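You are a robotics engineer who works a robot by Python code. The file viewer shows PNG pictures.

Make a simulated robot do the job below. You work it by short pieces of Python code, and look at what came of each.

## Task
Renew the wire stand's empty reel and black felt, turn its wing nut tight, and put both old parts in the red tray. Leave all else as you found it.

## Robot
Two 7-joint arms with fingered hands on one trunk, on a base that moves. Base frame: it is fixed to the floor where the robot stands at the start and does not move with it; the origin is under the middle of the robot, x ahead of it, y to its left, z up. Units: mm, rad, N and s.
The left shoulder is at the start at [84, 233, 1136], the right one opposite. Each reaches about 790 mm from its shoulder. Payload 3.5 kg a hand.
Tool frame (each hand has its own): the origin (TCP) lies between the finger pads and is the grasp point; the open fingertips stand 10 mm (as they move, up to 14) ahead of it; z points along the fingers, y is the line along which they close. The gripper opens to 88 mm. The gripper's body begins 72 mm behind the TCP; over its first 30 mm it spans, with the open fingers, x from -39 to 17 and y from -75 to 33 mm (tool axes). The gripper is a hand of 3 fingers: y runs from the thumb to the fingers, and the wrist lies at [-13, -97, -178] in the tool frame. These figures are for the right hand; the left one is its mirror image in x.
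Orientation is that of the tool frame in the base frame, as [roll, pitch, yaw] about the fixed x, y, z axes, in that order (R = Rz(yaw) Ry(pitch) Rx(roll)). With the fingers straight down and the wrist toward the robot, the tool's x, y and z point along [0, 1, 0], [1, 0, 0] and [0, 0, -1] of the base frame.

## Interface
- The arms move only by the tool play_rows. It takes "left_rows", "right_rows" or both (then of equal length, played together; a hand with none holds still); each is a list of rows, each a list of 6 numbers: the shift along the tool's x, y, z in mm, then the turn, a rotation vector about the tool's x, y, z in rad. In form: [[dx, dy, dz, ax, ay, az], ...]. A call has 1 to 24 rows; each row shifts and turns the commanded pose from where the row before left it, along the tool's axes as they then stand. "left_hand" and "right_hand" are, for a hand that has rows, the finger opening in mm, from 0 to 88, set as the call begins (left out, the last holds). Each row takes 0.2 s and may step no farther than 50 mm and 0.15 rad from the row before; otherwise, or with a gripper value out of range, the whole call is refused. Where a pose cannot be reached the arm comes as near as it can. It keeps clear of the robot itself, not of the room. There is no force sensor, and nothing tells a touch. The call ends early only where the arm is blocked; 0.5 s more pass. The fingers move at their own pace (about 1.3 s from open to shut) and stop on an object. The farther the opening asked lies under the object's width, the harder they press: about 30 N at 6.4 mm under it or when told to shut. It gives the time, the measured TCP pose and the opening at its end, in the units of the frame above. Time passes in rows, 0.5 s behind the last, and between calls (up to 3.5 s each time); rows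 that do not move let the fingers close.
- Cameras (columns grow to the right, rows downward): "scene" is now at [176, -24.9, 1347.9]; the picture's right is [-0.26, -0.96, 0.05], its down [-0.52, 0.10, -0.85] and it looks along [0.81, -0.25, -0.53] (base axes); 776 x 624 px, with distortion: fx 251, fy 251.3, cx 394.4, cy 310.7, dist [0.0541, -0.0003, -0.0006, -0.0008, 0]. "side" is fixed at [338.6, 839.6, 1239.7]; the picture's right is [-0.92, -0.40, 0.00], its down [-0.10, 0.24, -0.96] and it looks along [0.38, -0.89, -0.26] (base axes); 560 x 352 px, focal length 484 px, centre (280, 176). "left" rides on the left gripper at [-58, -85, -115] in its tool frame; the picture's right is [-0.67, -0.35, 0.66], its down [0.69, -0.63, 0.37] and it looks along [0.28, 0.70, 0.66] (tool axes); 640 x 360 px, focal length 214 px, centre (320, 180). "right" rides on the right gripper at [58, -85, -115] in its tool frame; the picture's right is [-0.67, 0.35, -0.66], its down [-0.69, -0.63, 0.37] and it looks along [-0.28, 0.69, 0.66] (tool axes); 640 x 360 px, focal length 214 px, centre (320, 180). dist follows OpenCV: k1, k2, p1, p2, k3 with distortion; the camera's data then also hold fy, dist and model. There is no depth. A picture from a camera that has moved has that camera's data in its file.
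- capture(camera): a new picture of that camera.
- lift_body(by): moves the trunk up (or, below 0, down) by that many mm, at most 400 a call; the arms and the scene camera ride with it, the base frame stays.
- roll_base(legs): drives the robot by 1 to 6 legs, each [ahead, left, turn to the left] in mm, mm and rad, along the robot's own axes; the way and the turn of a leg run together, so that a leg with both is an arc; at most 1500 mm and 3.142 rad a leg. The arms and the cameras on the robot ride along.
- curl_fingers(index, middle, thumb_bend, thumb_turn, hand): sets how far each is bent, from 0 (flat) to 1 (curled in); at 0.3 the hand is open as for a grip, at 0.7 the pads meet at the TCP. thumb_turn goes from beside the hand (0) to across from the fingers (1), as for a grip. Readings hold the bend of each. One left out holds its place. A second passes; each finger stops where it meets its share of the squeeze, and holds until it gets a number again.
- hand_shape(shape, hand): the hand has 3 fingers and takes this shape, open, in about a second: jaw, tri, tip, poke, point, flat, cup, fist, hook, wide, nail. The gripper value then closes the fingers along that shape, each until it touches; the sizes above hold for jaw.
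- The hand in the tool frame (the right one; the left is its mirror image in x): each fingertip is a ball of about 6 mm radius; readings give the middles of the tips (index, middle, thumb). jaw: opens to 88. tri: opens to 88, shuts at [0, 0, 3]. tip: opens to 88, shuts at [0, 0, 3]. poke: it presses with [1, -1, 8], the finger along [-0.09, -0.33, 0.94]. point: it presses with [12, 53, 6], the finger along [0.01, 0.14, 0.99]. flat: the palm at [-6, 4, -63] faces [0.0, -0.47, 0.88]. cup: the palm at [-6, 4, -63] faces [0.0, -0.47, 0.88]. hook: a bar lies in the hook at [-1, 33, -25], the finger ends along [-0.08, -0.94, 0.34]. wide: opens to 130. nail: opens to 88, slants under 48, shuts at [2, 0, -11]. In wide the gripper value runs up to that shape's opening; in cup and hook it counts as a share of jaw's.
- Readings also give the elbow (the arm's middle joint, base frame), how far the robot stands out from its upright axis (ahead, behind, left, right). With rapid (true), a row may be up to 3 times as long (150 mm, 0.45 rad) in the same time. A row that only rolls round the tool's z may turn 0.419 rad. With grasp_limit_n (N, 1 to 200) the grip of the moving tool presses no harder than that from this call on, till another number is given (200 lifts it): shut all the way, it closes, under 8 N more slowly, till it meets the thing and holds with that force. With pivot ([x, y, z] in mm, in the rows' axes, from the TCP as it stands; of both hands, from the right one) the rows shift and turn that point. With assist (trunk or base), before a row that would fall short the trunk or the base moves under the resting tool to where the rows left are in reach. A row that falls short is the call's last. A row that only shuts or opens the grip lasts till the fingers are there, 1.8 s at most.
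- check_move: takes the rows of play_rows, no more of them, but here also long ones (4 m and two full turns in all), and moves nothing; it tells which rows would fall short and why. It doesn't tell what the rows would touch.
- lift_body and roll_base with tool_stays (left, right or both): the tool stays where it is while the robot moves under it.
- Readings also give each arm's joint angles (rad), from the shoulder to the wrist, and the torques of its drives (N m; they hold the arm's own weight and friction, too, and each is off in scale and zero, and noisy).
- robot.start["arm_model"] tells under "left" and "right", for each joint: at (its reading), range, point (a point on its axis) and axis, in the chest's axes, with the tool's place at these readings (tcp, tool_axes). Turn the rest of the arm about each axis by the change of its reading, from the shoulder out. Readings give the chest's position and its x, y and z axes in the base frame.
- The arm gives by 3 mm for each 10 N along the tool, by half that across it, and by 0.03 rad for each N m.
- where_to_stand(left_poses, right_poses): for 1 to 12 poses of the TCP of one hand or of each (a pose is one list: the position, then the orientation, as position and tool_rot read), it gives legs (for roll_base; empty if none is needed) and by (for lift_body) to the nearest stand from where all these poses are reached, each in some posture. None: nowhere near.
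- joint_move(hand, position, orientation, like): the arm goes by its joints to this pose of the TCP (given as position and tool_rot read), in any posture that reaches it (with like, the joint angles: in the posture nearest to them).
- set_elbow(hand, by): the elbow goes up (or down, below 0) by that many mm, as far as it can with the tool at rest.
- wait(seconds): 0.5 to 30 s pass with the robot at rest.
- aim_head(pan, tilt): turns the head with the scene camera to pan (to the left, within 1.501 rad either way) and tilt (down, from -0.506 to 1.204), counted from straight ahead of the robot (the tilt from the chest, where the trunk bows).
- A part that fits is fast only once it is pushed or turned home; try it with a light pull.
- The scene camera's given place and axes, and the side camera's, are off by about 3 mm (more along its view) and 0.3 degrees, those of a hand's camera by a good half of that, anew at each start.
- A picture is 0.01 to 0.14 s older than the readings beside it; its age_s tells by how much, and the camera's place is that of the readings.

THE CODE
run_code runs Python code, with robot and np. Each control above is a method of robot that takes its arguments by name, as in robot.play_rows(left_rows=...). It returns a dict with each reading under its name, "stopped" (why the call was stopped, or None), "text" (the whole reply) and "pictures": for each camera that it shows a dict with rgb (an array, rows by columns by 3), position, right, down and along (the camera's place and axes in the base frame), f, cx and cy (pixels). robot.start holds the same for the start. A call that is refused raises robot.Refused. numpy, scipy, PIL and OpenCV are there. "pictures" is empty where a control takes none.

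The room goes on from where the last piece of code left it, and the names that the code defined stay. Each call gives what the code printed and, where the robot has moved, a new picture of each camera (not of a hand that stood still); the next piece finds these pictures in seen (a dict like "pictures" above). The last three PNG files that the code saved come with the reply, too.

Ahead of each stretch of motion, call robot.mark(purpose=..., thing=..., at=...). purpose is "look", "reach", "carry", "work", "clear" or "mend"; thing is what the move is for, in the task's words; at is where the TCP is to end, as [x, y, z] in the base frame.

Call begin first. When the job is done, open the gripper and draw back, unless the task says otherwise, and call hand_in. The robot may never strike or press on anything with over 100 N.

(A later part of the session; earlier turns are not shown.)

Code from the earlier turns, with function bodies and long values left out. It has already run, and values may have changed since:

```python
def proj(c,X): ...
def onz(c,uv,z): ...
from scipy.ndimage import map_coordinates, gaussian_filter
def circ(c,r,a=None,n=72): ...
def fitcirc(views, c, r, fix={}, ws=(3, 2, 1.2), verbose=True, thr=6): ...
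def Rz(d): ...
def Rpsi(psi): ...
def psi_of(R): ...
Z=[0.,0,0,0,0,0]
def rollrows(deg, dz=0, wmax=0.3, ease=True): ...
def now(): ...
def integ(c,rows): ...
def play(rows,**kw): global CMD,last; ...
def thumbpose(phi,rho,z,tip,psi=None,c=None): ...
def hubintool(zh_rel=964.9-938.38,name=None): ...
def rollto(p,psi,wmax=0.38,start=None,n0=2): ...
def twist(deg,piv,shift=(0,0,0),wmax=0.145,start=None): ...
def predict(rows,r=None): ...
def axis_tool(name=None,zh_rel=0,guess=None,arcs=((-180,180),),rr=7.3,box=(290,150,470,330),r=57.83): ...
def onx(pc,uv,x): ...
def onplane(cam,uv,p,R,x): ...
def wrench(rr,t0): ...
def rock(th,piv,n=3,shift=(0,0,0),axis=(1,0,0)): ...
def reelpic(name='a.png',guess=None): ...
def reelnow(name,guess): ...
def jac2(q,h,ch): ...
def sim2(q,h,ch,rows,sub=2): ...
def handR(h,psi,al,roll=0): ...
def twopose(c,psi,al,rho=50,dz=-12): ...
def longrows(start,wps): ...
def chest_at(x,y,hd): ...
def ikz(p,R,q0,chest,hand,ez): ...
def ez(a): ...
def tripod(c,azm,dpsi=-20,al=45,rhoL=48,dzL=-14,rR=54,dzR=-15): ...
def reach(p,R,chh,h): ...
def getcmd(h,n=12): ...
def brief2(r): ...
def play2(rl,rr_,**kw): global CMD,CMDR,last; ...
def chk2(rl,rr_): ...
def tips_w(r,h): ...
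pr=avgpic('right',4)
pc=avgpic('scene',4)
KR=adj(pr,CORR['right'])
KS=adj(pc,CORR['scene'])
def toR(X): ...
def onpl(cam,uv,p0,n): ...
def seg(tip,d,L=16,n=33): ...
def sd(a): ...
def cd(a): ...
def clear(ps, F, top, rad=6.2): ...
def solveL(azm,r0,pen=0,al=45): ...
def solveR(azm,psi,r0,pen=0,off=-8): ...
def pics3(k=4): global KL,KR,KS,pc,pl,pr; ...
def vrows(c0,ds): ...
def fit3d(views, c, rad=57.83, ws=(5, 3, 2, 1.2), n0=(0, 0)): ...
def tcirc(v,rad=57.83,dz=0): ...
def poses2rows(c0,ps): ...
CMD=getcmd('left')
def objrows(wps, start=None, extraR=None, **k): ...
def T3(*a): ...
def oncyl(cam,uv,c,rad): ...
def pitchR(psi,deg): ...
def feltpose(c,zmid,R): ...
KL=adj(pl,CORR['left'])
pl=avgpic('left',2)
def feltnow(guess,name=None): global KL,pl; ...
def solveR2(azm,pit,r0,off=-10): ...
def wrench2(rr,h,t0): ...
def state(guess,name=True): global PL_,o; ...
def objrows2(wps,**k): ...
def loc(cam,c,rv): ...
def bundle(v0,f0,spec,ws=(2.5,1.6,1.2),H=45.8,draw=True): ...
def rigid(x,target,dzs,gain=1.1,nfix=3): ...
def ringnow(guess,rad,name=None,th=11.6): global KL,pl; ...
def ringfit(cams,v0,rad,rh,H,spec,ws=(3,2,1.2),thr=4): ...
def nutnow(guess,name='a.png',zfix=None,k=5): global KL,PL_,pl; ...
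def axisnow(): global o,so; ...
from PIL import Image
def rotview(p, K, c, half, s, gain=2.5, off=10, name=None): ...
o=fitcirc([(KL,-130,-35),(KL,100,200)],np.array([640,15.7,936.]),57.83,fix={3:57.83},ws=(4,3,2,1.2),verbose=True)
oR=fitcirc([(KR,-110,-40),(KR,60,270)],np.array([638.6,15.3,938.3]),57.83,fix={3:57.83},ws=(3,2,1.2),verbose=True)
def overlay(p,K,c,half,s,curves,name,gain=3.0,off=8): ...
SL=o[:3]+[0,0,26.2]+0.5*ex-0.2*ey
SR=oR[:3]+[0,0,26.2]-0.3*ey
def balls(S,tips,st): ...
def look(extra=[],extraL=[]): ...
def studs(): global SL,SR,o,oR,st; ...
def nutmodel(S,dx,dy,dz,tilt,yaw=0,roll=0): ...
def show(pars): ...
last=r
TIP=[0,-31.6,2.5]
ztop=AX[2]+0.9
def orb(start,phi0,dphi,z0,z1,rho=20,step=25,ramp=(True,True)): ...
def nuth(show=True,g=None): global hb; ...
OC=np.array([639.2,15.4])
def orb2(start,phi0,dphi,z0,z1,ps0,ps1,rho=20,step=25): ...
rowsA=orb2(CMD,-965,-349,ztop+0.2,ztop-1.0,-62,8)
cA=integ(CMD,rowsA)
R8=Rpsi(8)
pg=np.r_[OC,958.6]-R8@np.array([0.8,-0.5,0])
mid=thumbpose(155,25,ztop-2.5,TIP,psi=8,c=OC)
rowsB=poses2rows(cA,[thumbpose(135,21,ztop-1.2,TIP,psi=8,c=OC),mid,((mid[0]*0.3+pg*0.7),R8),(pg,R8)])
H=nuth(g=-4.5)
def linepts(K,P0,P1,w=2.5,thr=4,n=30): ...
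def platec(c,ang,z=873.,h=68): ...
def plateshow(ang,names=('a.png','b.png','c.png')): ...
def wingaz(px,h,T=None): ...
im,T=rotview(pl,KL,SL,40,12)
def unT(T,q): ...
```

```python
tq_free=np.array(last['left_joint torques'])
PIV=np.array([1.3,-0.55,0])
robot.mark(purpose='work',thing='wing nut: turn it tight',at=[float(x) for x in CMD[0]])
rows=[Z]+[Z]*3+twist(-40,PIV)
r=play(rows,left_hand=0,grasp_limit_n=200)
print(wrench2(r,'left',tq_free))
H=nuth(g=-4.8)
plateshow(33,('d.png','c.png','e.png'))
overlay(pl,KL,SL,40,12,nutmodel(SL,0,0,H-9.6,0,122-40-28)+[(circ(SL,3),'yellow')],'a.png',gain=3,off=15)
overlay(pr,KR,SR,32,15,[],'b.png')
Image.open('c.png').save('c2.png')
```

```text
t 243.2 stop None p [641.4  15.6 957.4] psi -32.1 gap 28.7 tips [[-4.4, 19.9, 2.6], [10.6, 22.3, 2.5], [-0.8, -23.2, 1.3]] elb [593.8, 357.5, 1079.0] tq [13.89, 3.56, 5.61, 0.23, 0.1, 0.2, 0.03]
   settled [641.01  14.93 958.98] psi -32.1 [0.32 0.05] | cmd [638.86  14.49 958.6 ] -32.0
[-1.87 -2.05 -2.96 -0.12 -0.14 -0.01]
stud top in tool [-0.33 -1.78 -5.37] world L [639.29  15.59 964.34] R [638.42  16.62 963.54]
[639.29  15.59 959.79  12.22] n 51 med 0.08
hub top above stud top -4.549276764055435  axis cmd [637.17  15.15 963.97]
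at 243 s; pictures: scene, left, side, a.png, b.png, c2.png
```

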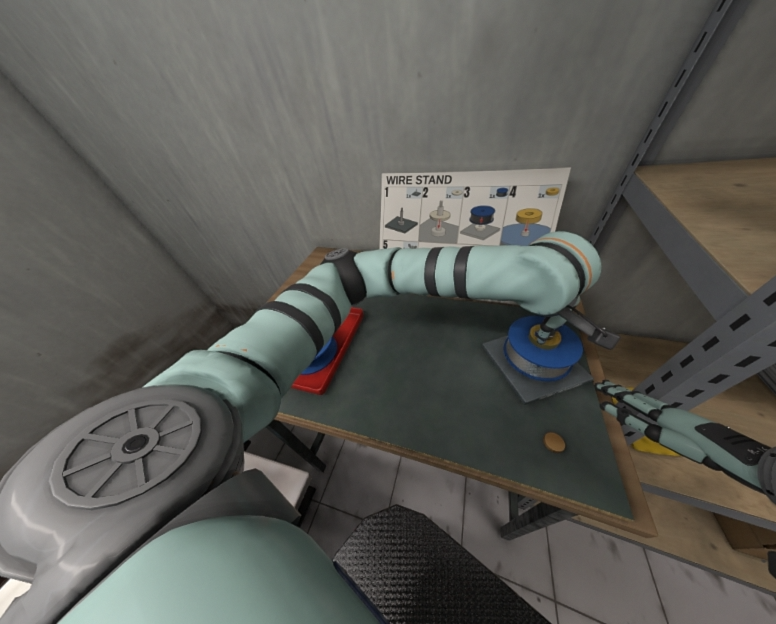

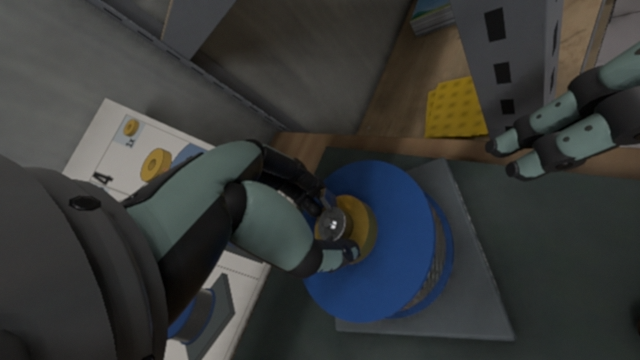

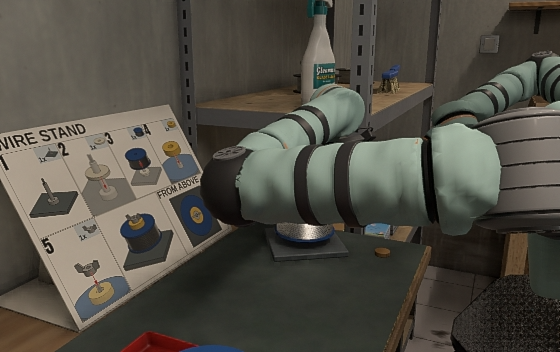

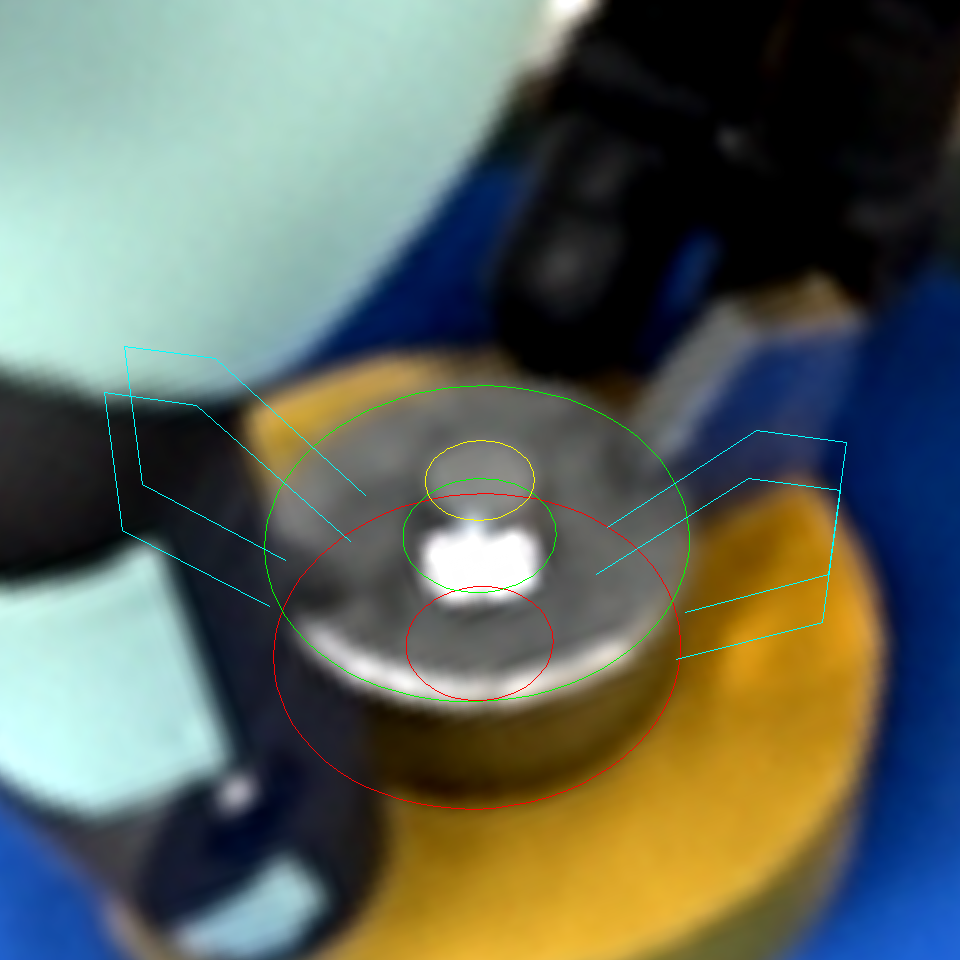

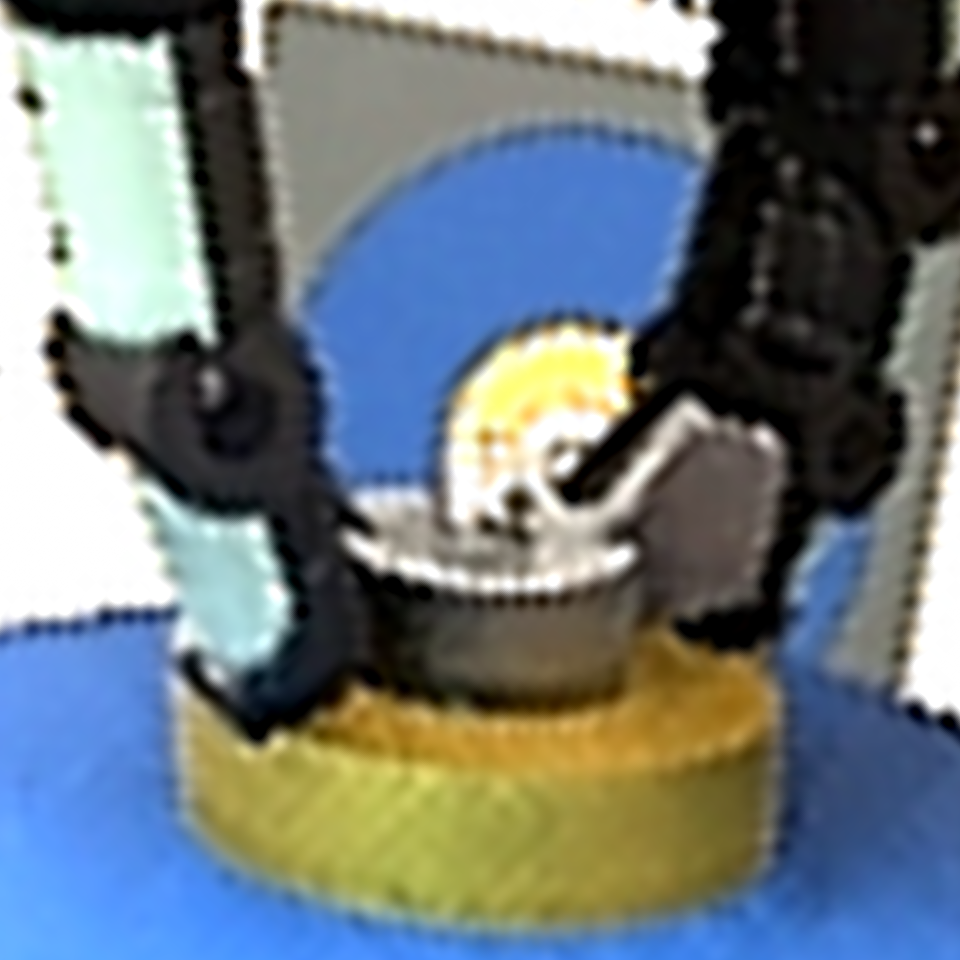

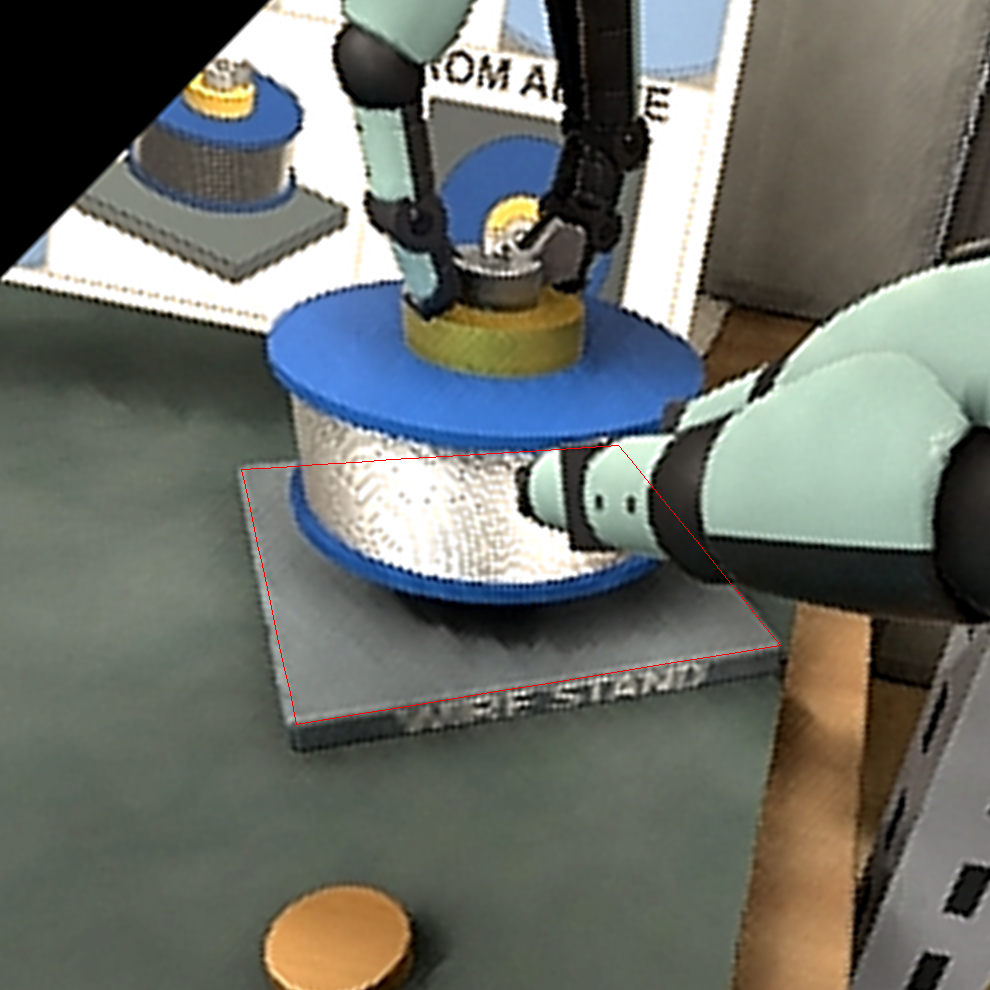

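```python
robot.mark(purpose='work',thing='wing nut: turn it tight',at=[float(x) for x in CMD[0]+[0,0,2.2]])
r=play([[0,0,-1.1,0,0,0],[0,0,-1.1,0,0,0],Z,Z,Z],left_hand=0)
print(r['left_bend'],wrench2(r,'left',tq_free))
H=nuth(g=-4.8)
def state(az,ang=33):
    plateshow(ang,('d.png','c.png','e.png'))
    overlay(pl,KL,SL,40,12,nutmodel(SL,0,0,H-9.6,0,az-28)+[(circ(SL,3),'yellow')],'a.png',gain=3,off=15)
    overlay(pr,KR,SR,32,15,[],'b.png')
    Image.open('c.png').save('c2.png')
state(105)
```

```text
t 244.7 stop None p [640.1  15.2 959.9] psi -32.1 gap 22.4 tips [[-2.2, 13.0, 1.9], [10.1, 14.5, 1.6], [-0.4, -14.4, 0.9]] elb [594.5, 359.4, 1079.4] tq [17.02, 5.25, 8.05, -0.53, -1.32, -0.02, 0.13]
   settled [639.04  15.93 958.82] psi -32.0 [-0.26 -0.05] | cmd [638.86  14.49 960.8 ] -32.0
[0.65, 0.65, 0.59, 1.0] [ 2.63 -3.71  2.18 -0.34 -0.22 -0.07]
stud top in tool [-0.94 -0.95 -4.79] world L [637.75  15.64 963.62] R [639.43  15.12 963.68]
[637.75  15.64 959.03  12.12] n 35 med 0.14
hub top above stud top -4.596967050524654  axis cmd [637.55  14.2  965.59]
at 245 s; pictures: scene, left, side, a.png, b.png, c2.png
```

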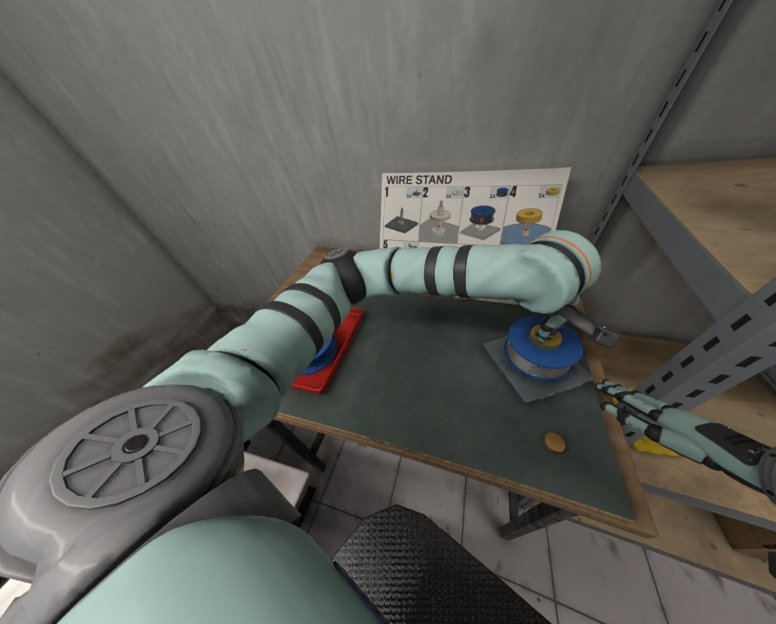

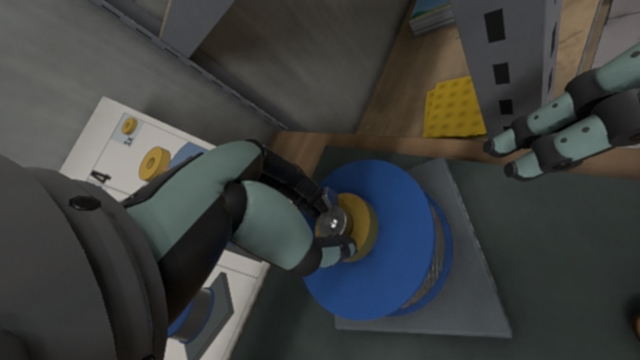

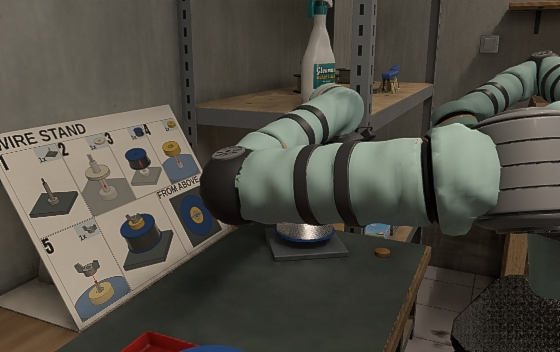

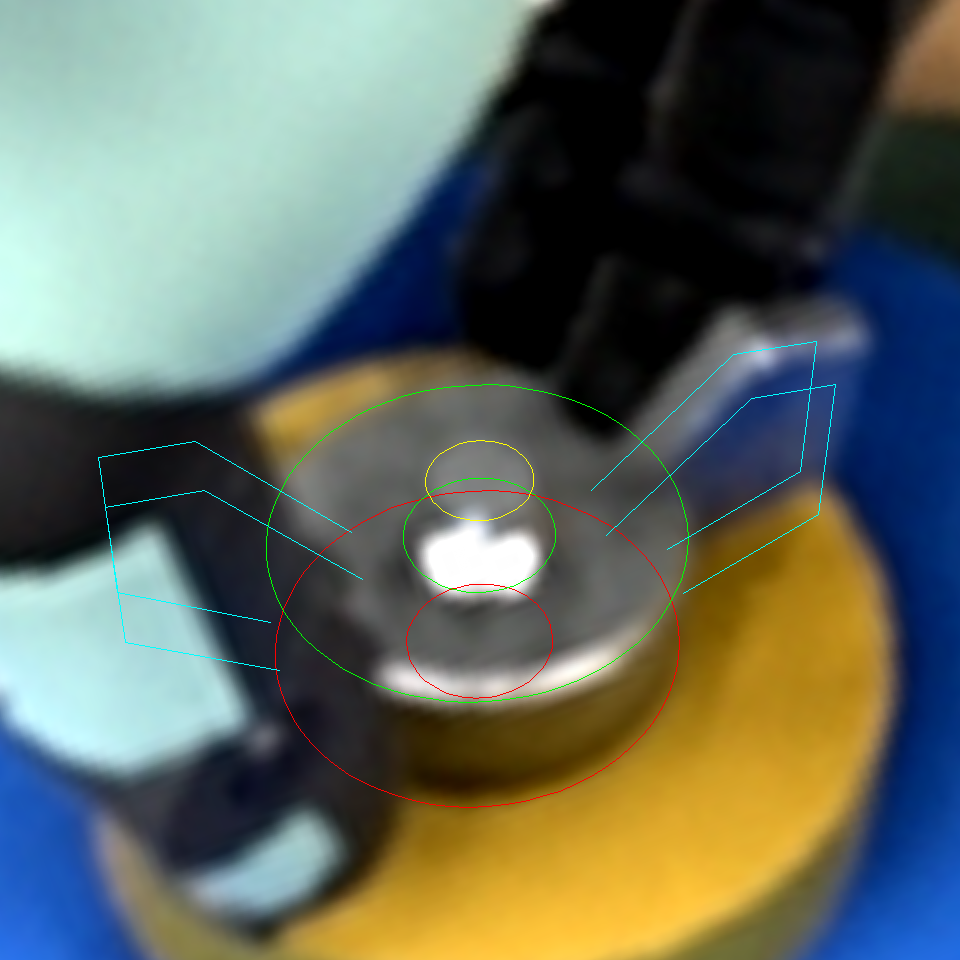

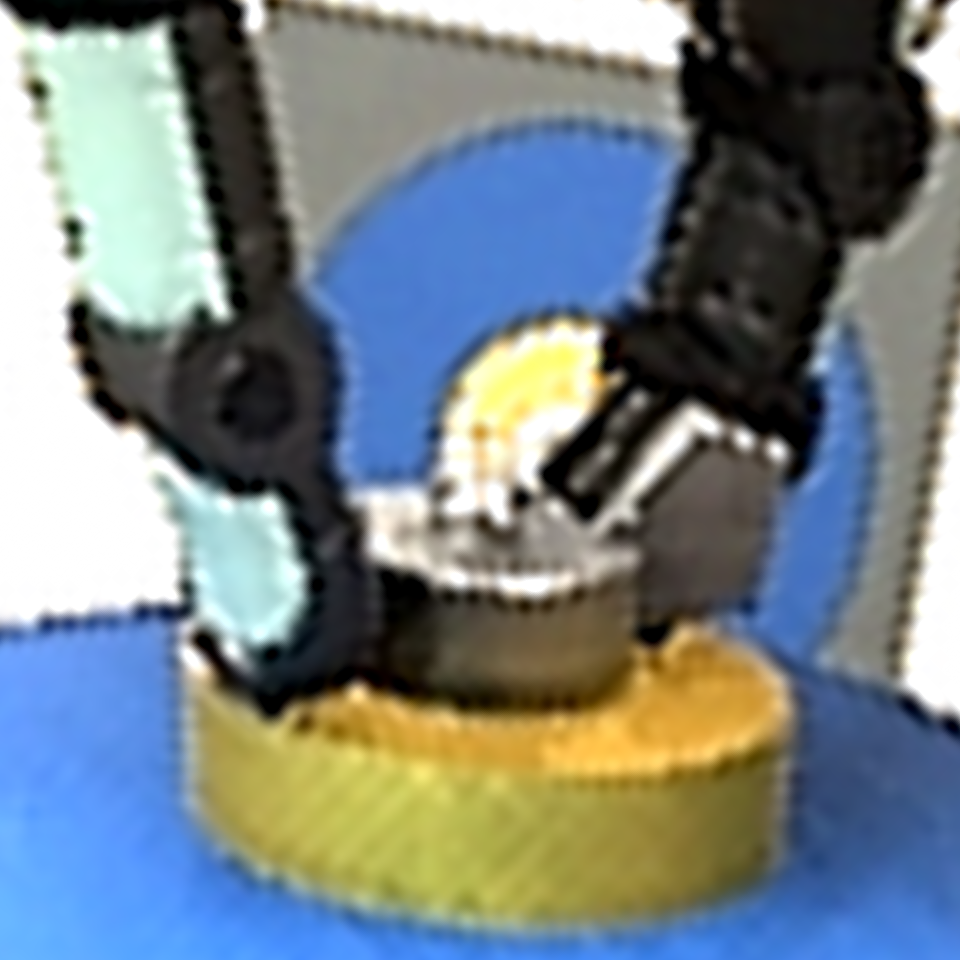

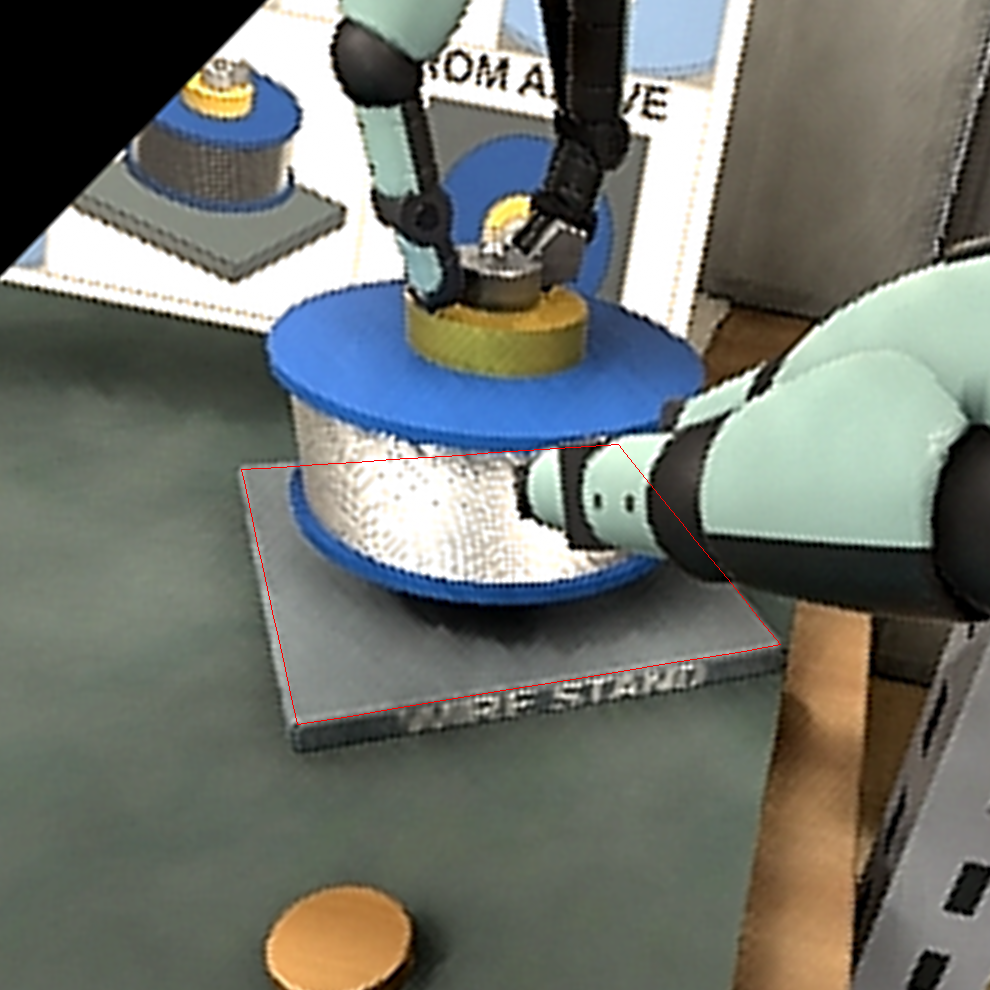

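```python
r=play(twist(-35,PIV))
print(r['left_bend'],wrench2(r,'left',tq_free))
H=nuth(g=-4.8)
state(108-35)
```

```text
t 246.2 stop None p [642.3  16.  958.4] psi -66.8 gap 15.8 tips [[-3.9, 14.1, 2.9], [10.4, 9.0, 1.1], [-2.7, -14.1, 1.0]] elb [588.3, 386.9, 1057.1] tq [15.06, 0.77, 6.36, 2.57, 1.24, 1.61, 0.28]
   settled [642.16  17.21 959.  ] psi -66.8 [ 0.09 -0.07] | cmd [638.1   14.87 960.8 ] -67.0
[0.64, 0.7, 0.6, 1.0] [-7.4  -4.57 -0.46 -0.64  0.02 -0.15]
stud top in tool [-3.1   0.29 -4.35] world L [639.41  15.73 963.35] R [640.15  16.63 962.78]
[639.41  15.73 959.99  12.92] n 34 med 0.2
hub top above stud top -3.3603391674159866  axis cmd [635.36  13.4  965.15]
at 246 s; pictures: scene, left, side, a.png, b.png, c2.png
```

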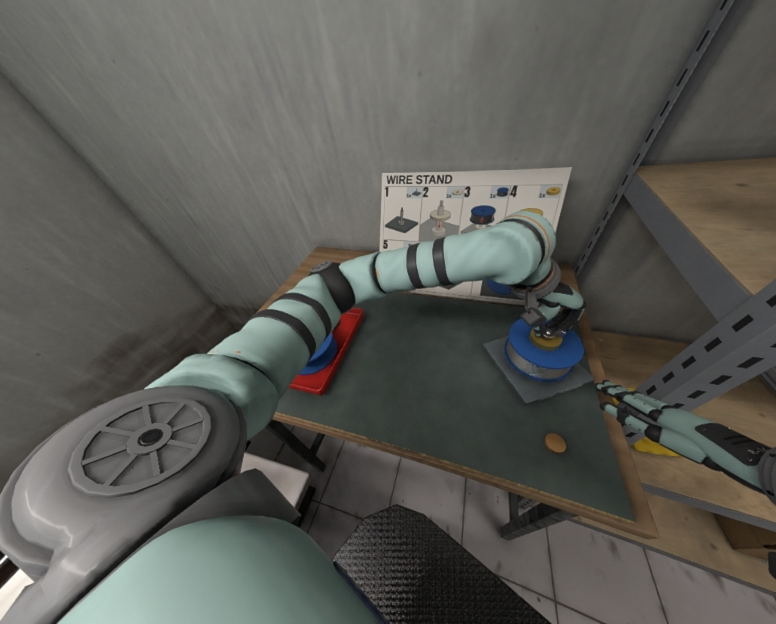

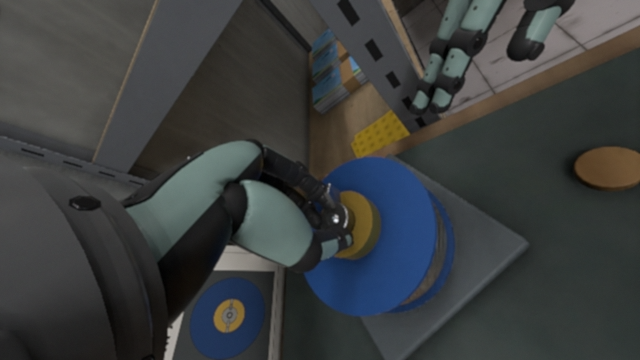

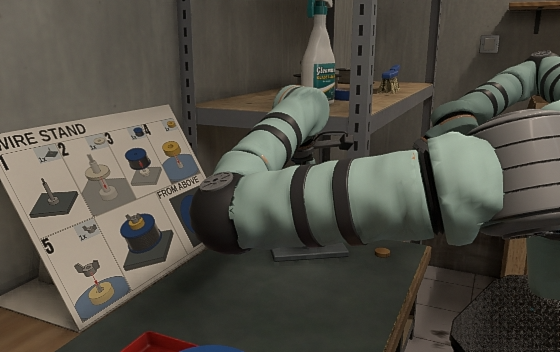

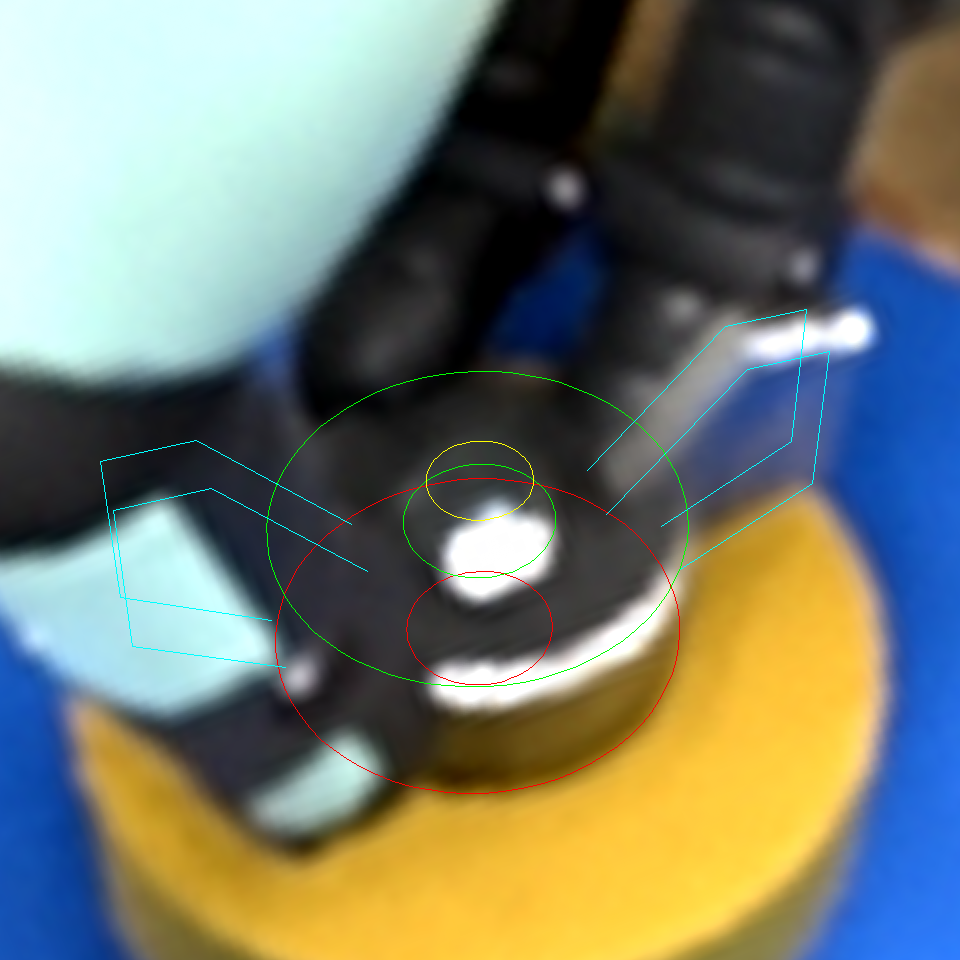

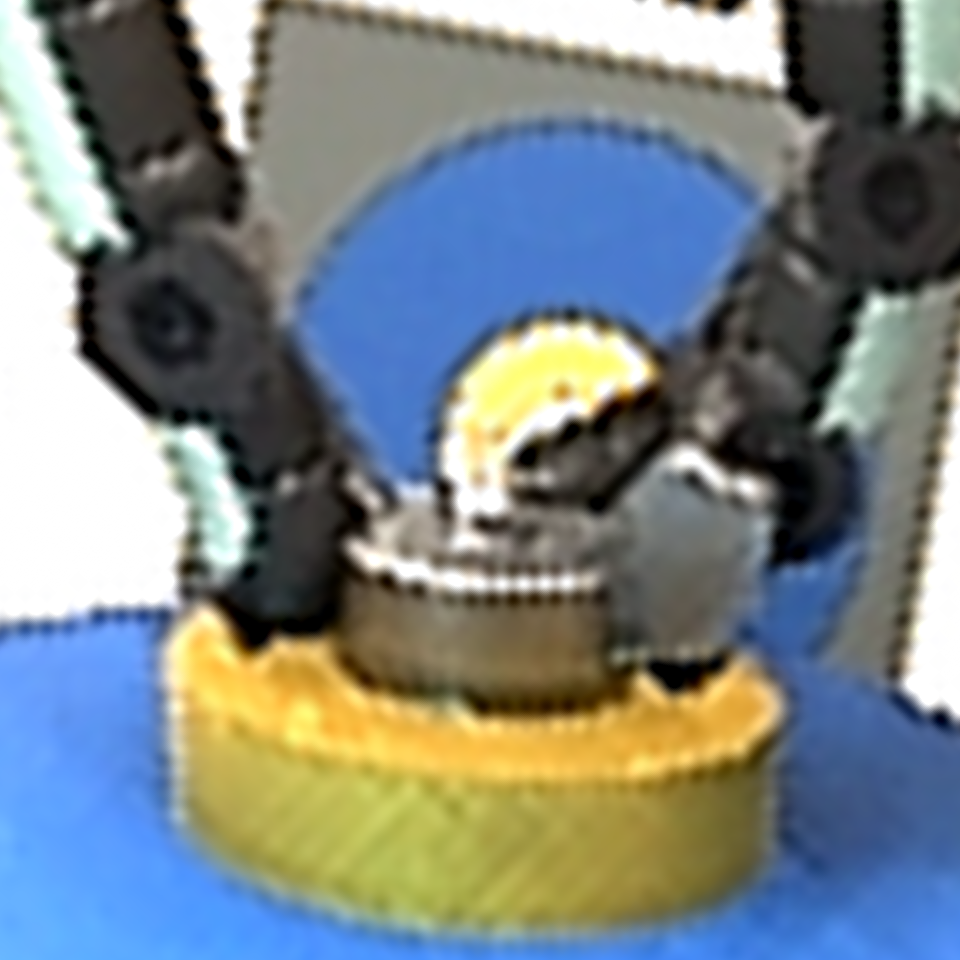

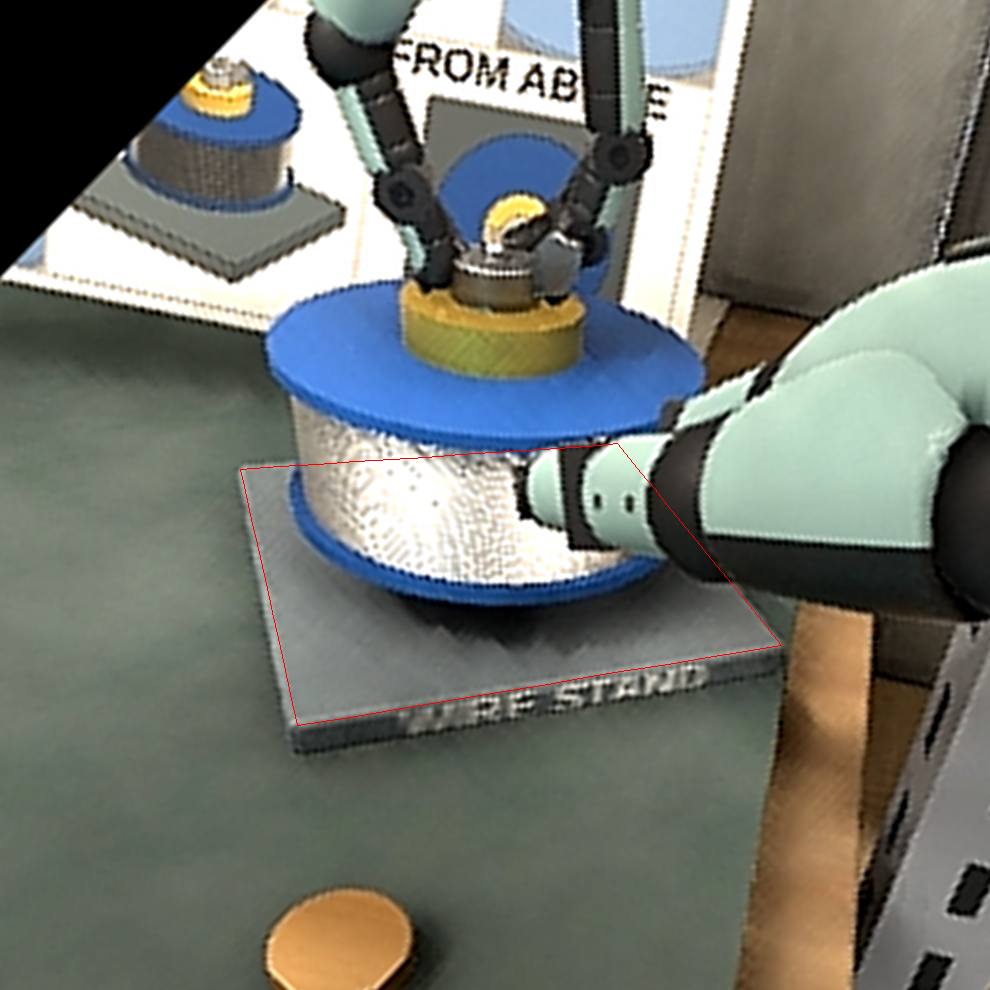

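```python
r=play(twist(-35,PIV))
print(r['left_bend'],wrench2(r,'left',tq_free))
H=nuth(g=-4.8)
state(108-70)
```

```text
t 248.0 stop None p [644.1  16.5 959.9] psi -101.8 gap 14.4 tips [[-2.4, 14.9, 3.3], [9.5, 8.1, 0.7], [-4.7, -12.8, 1.0]] elb [587.3, 370.2, 1046.7] tq [15.01, -0.02, 4.88, 4.17, 2.58, 0.91, 0.37]
   settled [641.83  16.41 959.89] psi -101.9 [ 0.22 -0.2 ] | cmd [637.69  15.62 960.8 ] -102.0
[0.62, 0.7, 0.61, 0.98] [-15.09  -0.64   0.54  -0.29  -0.16   0.07]
stud top in tool [-5.2   1.31 -4.32] world L [636.45  16.2  964.19] R [638.19  16.66 965.02]
[636.45  16.2  959.87  12.33] n 37 med 0.19
hub top above stud top -4.322450028668527  axis cmd [632.34  15.42 965.12]
at 248 s; pictures: scene, left, side, a.png, b.png, c2.png
```

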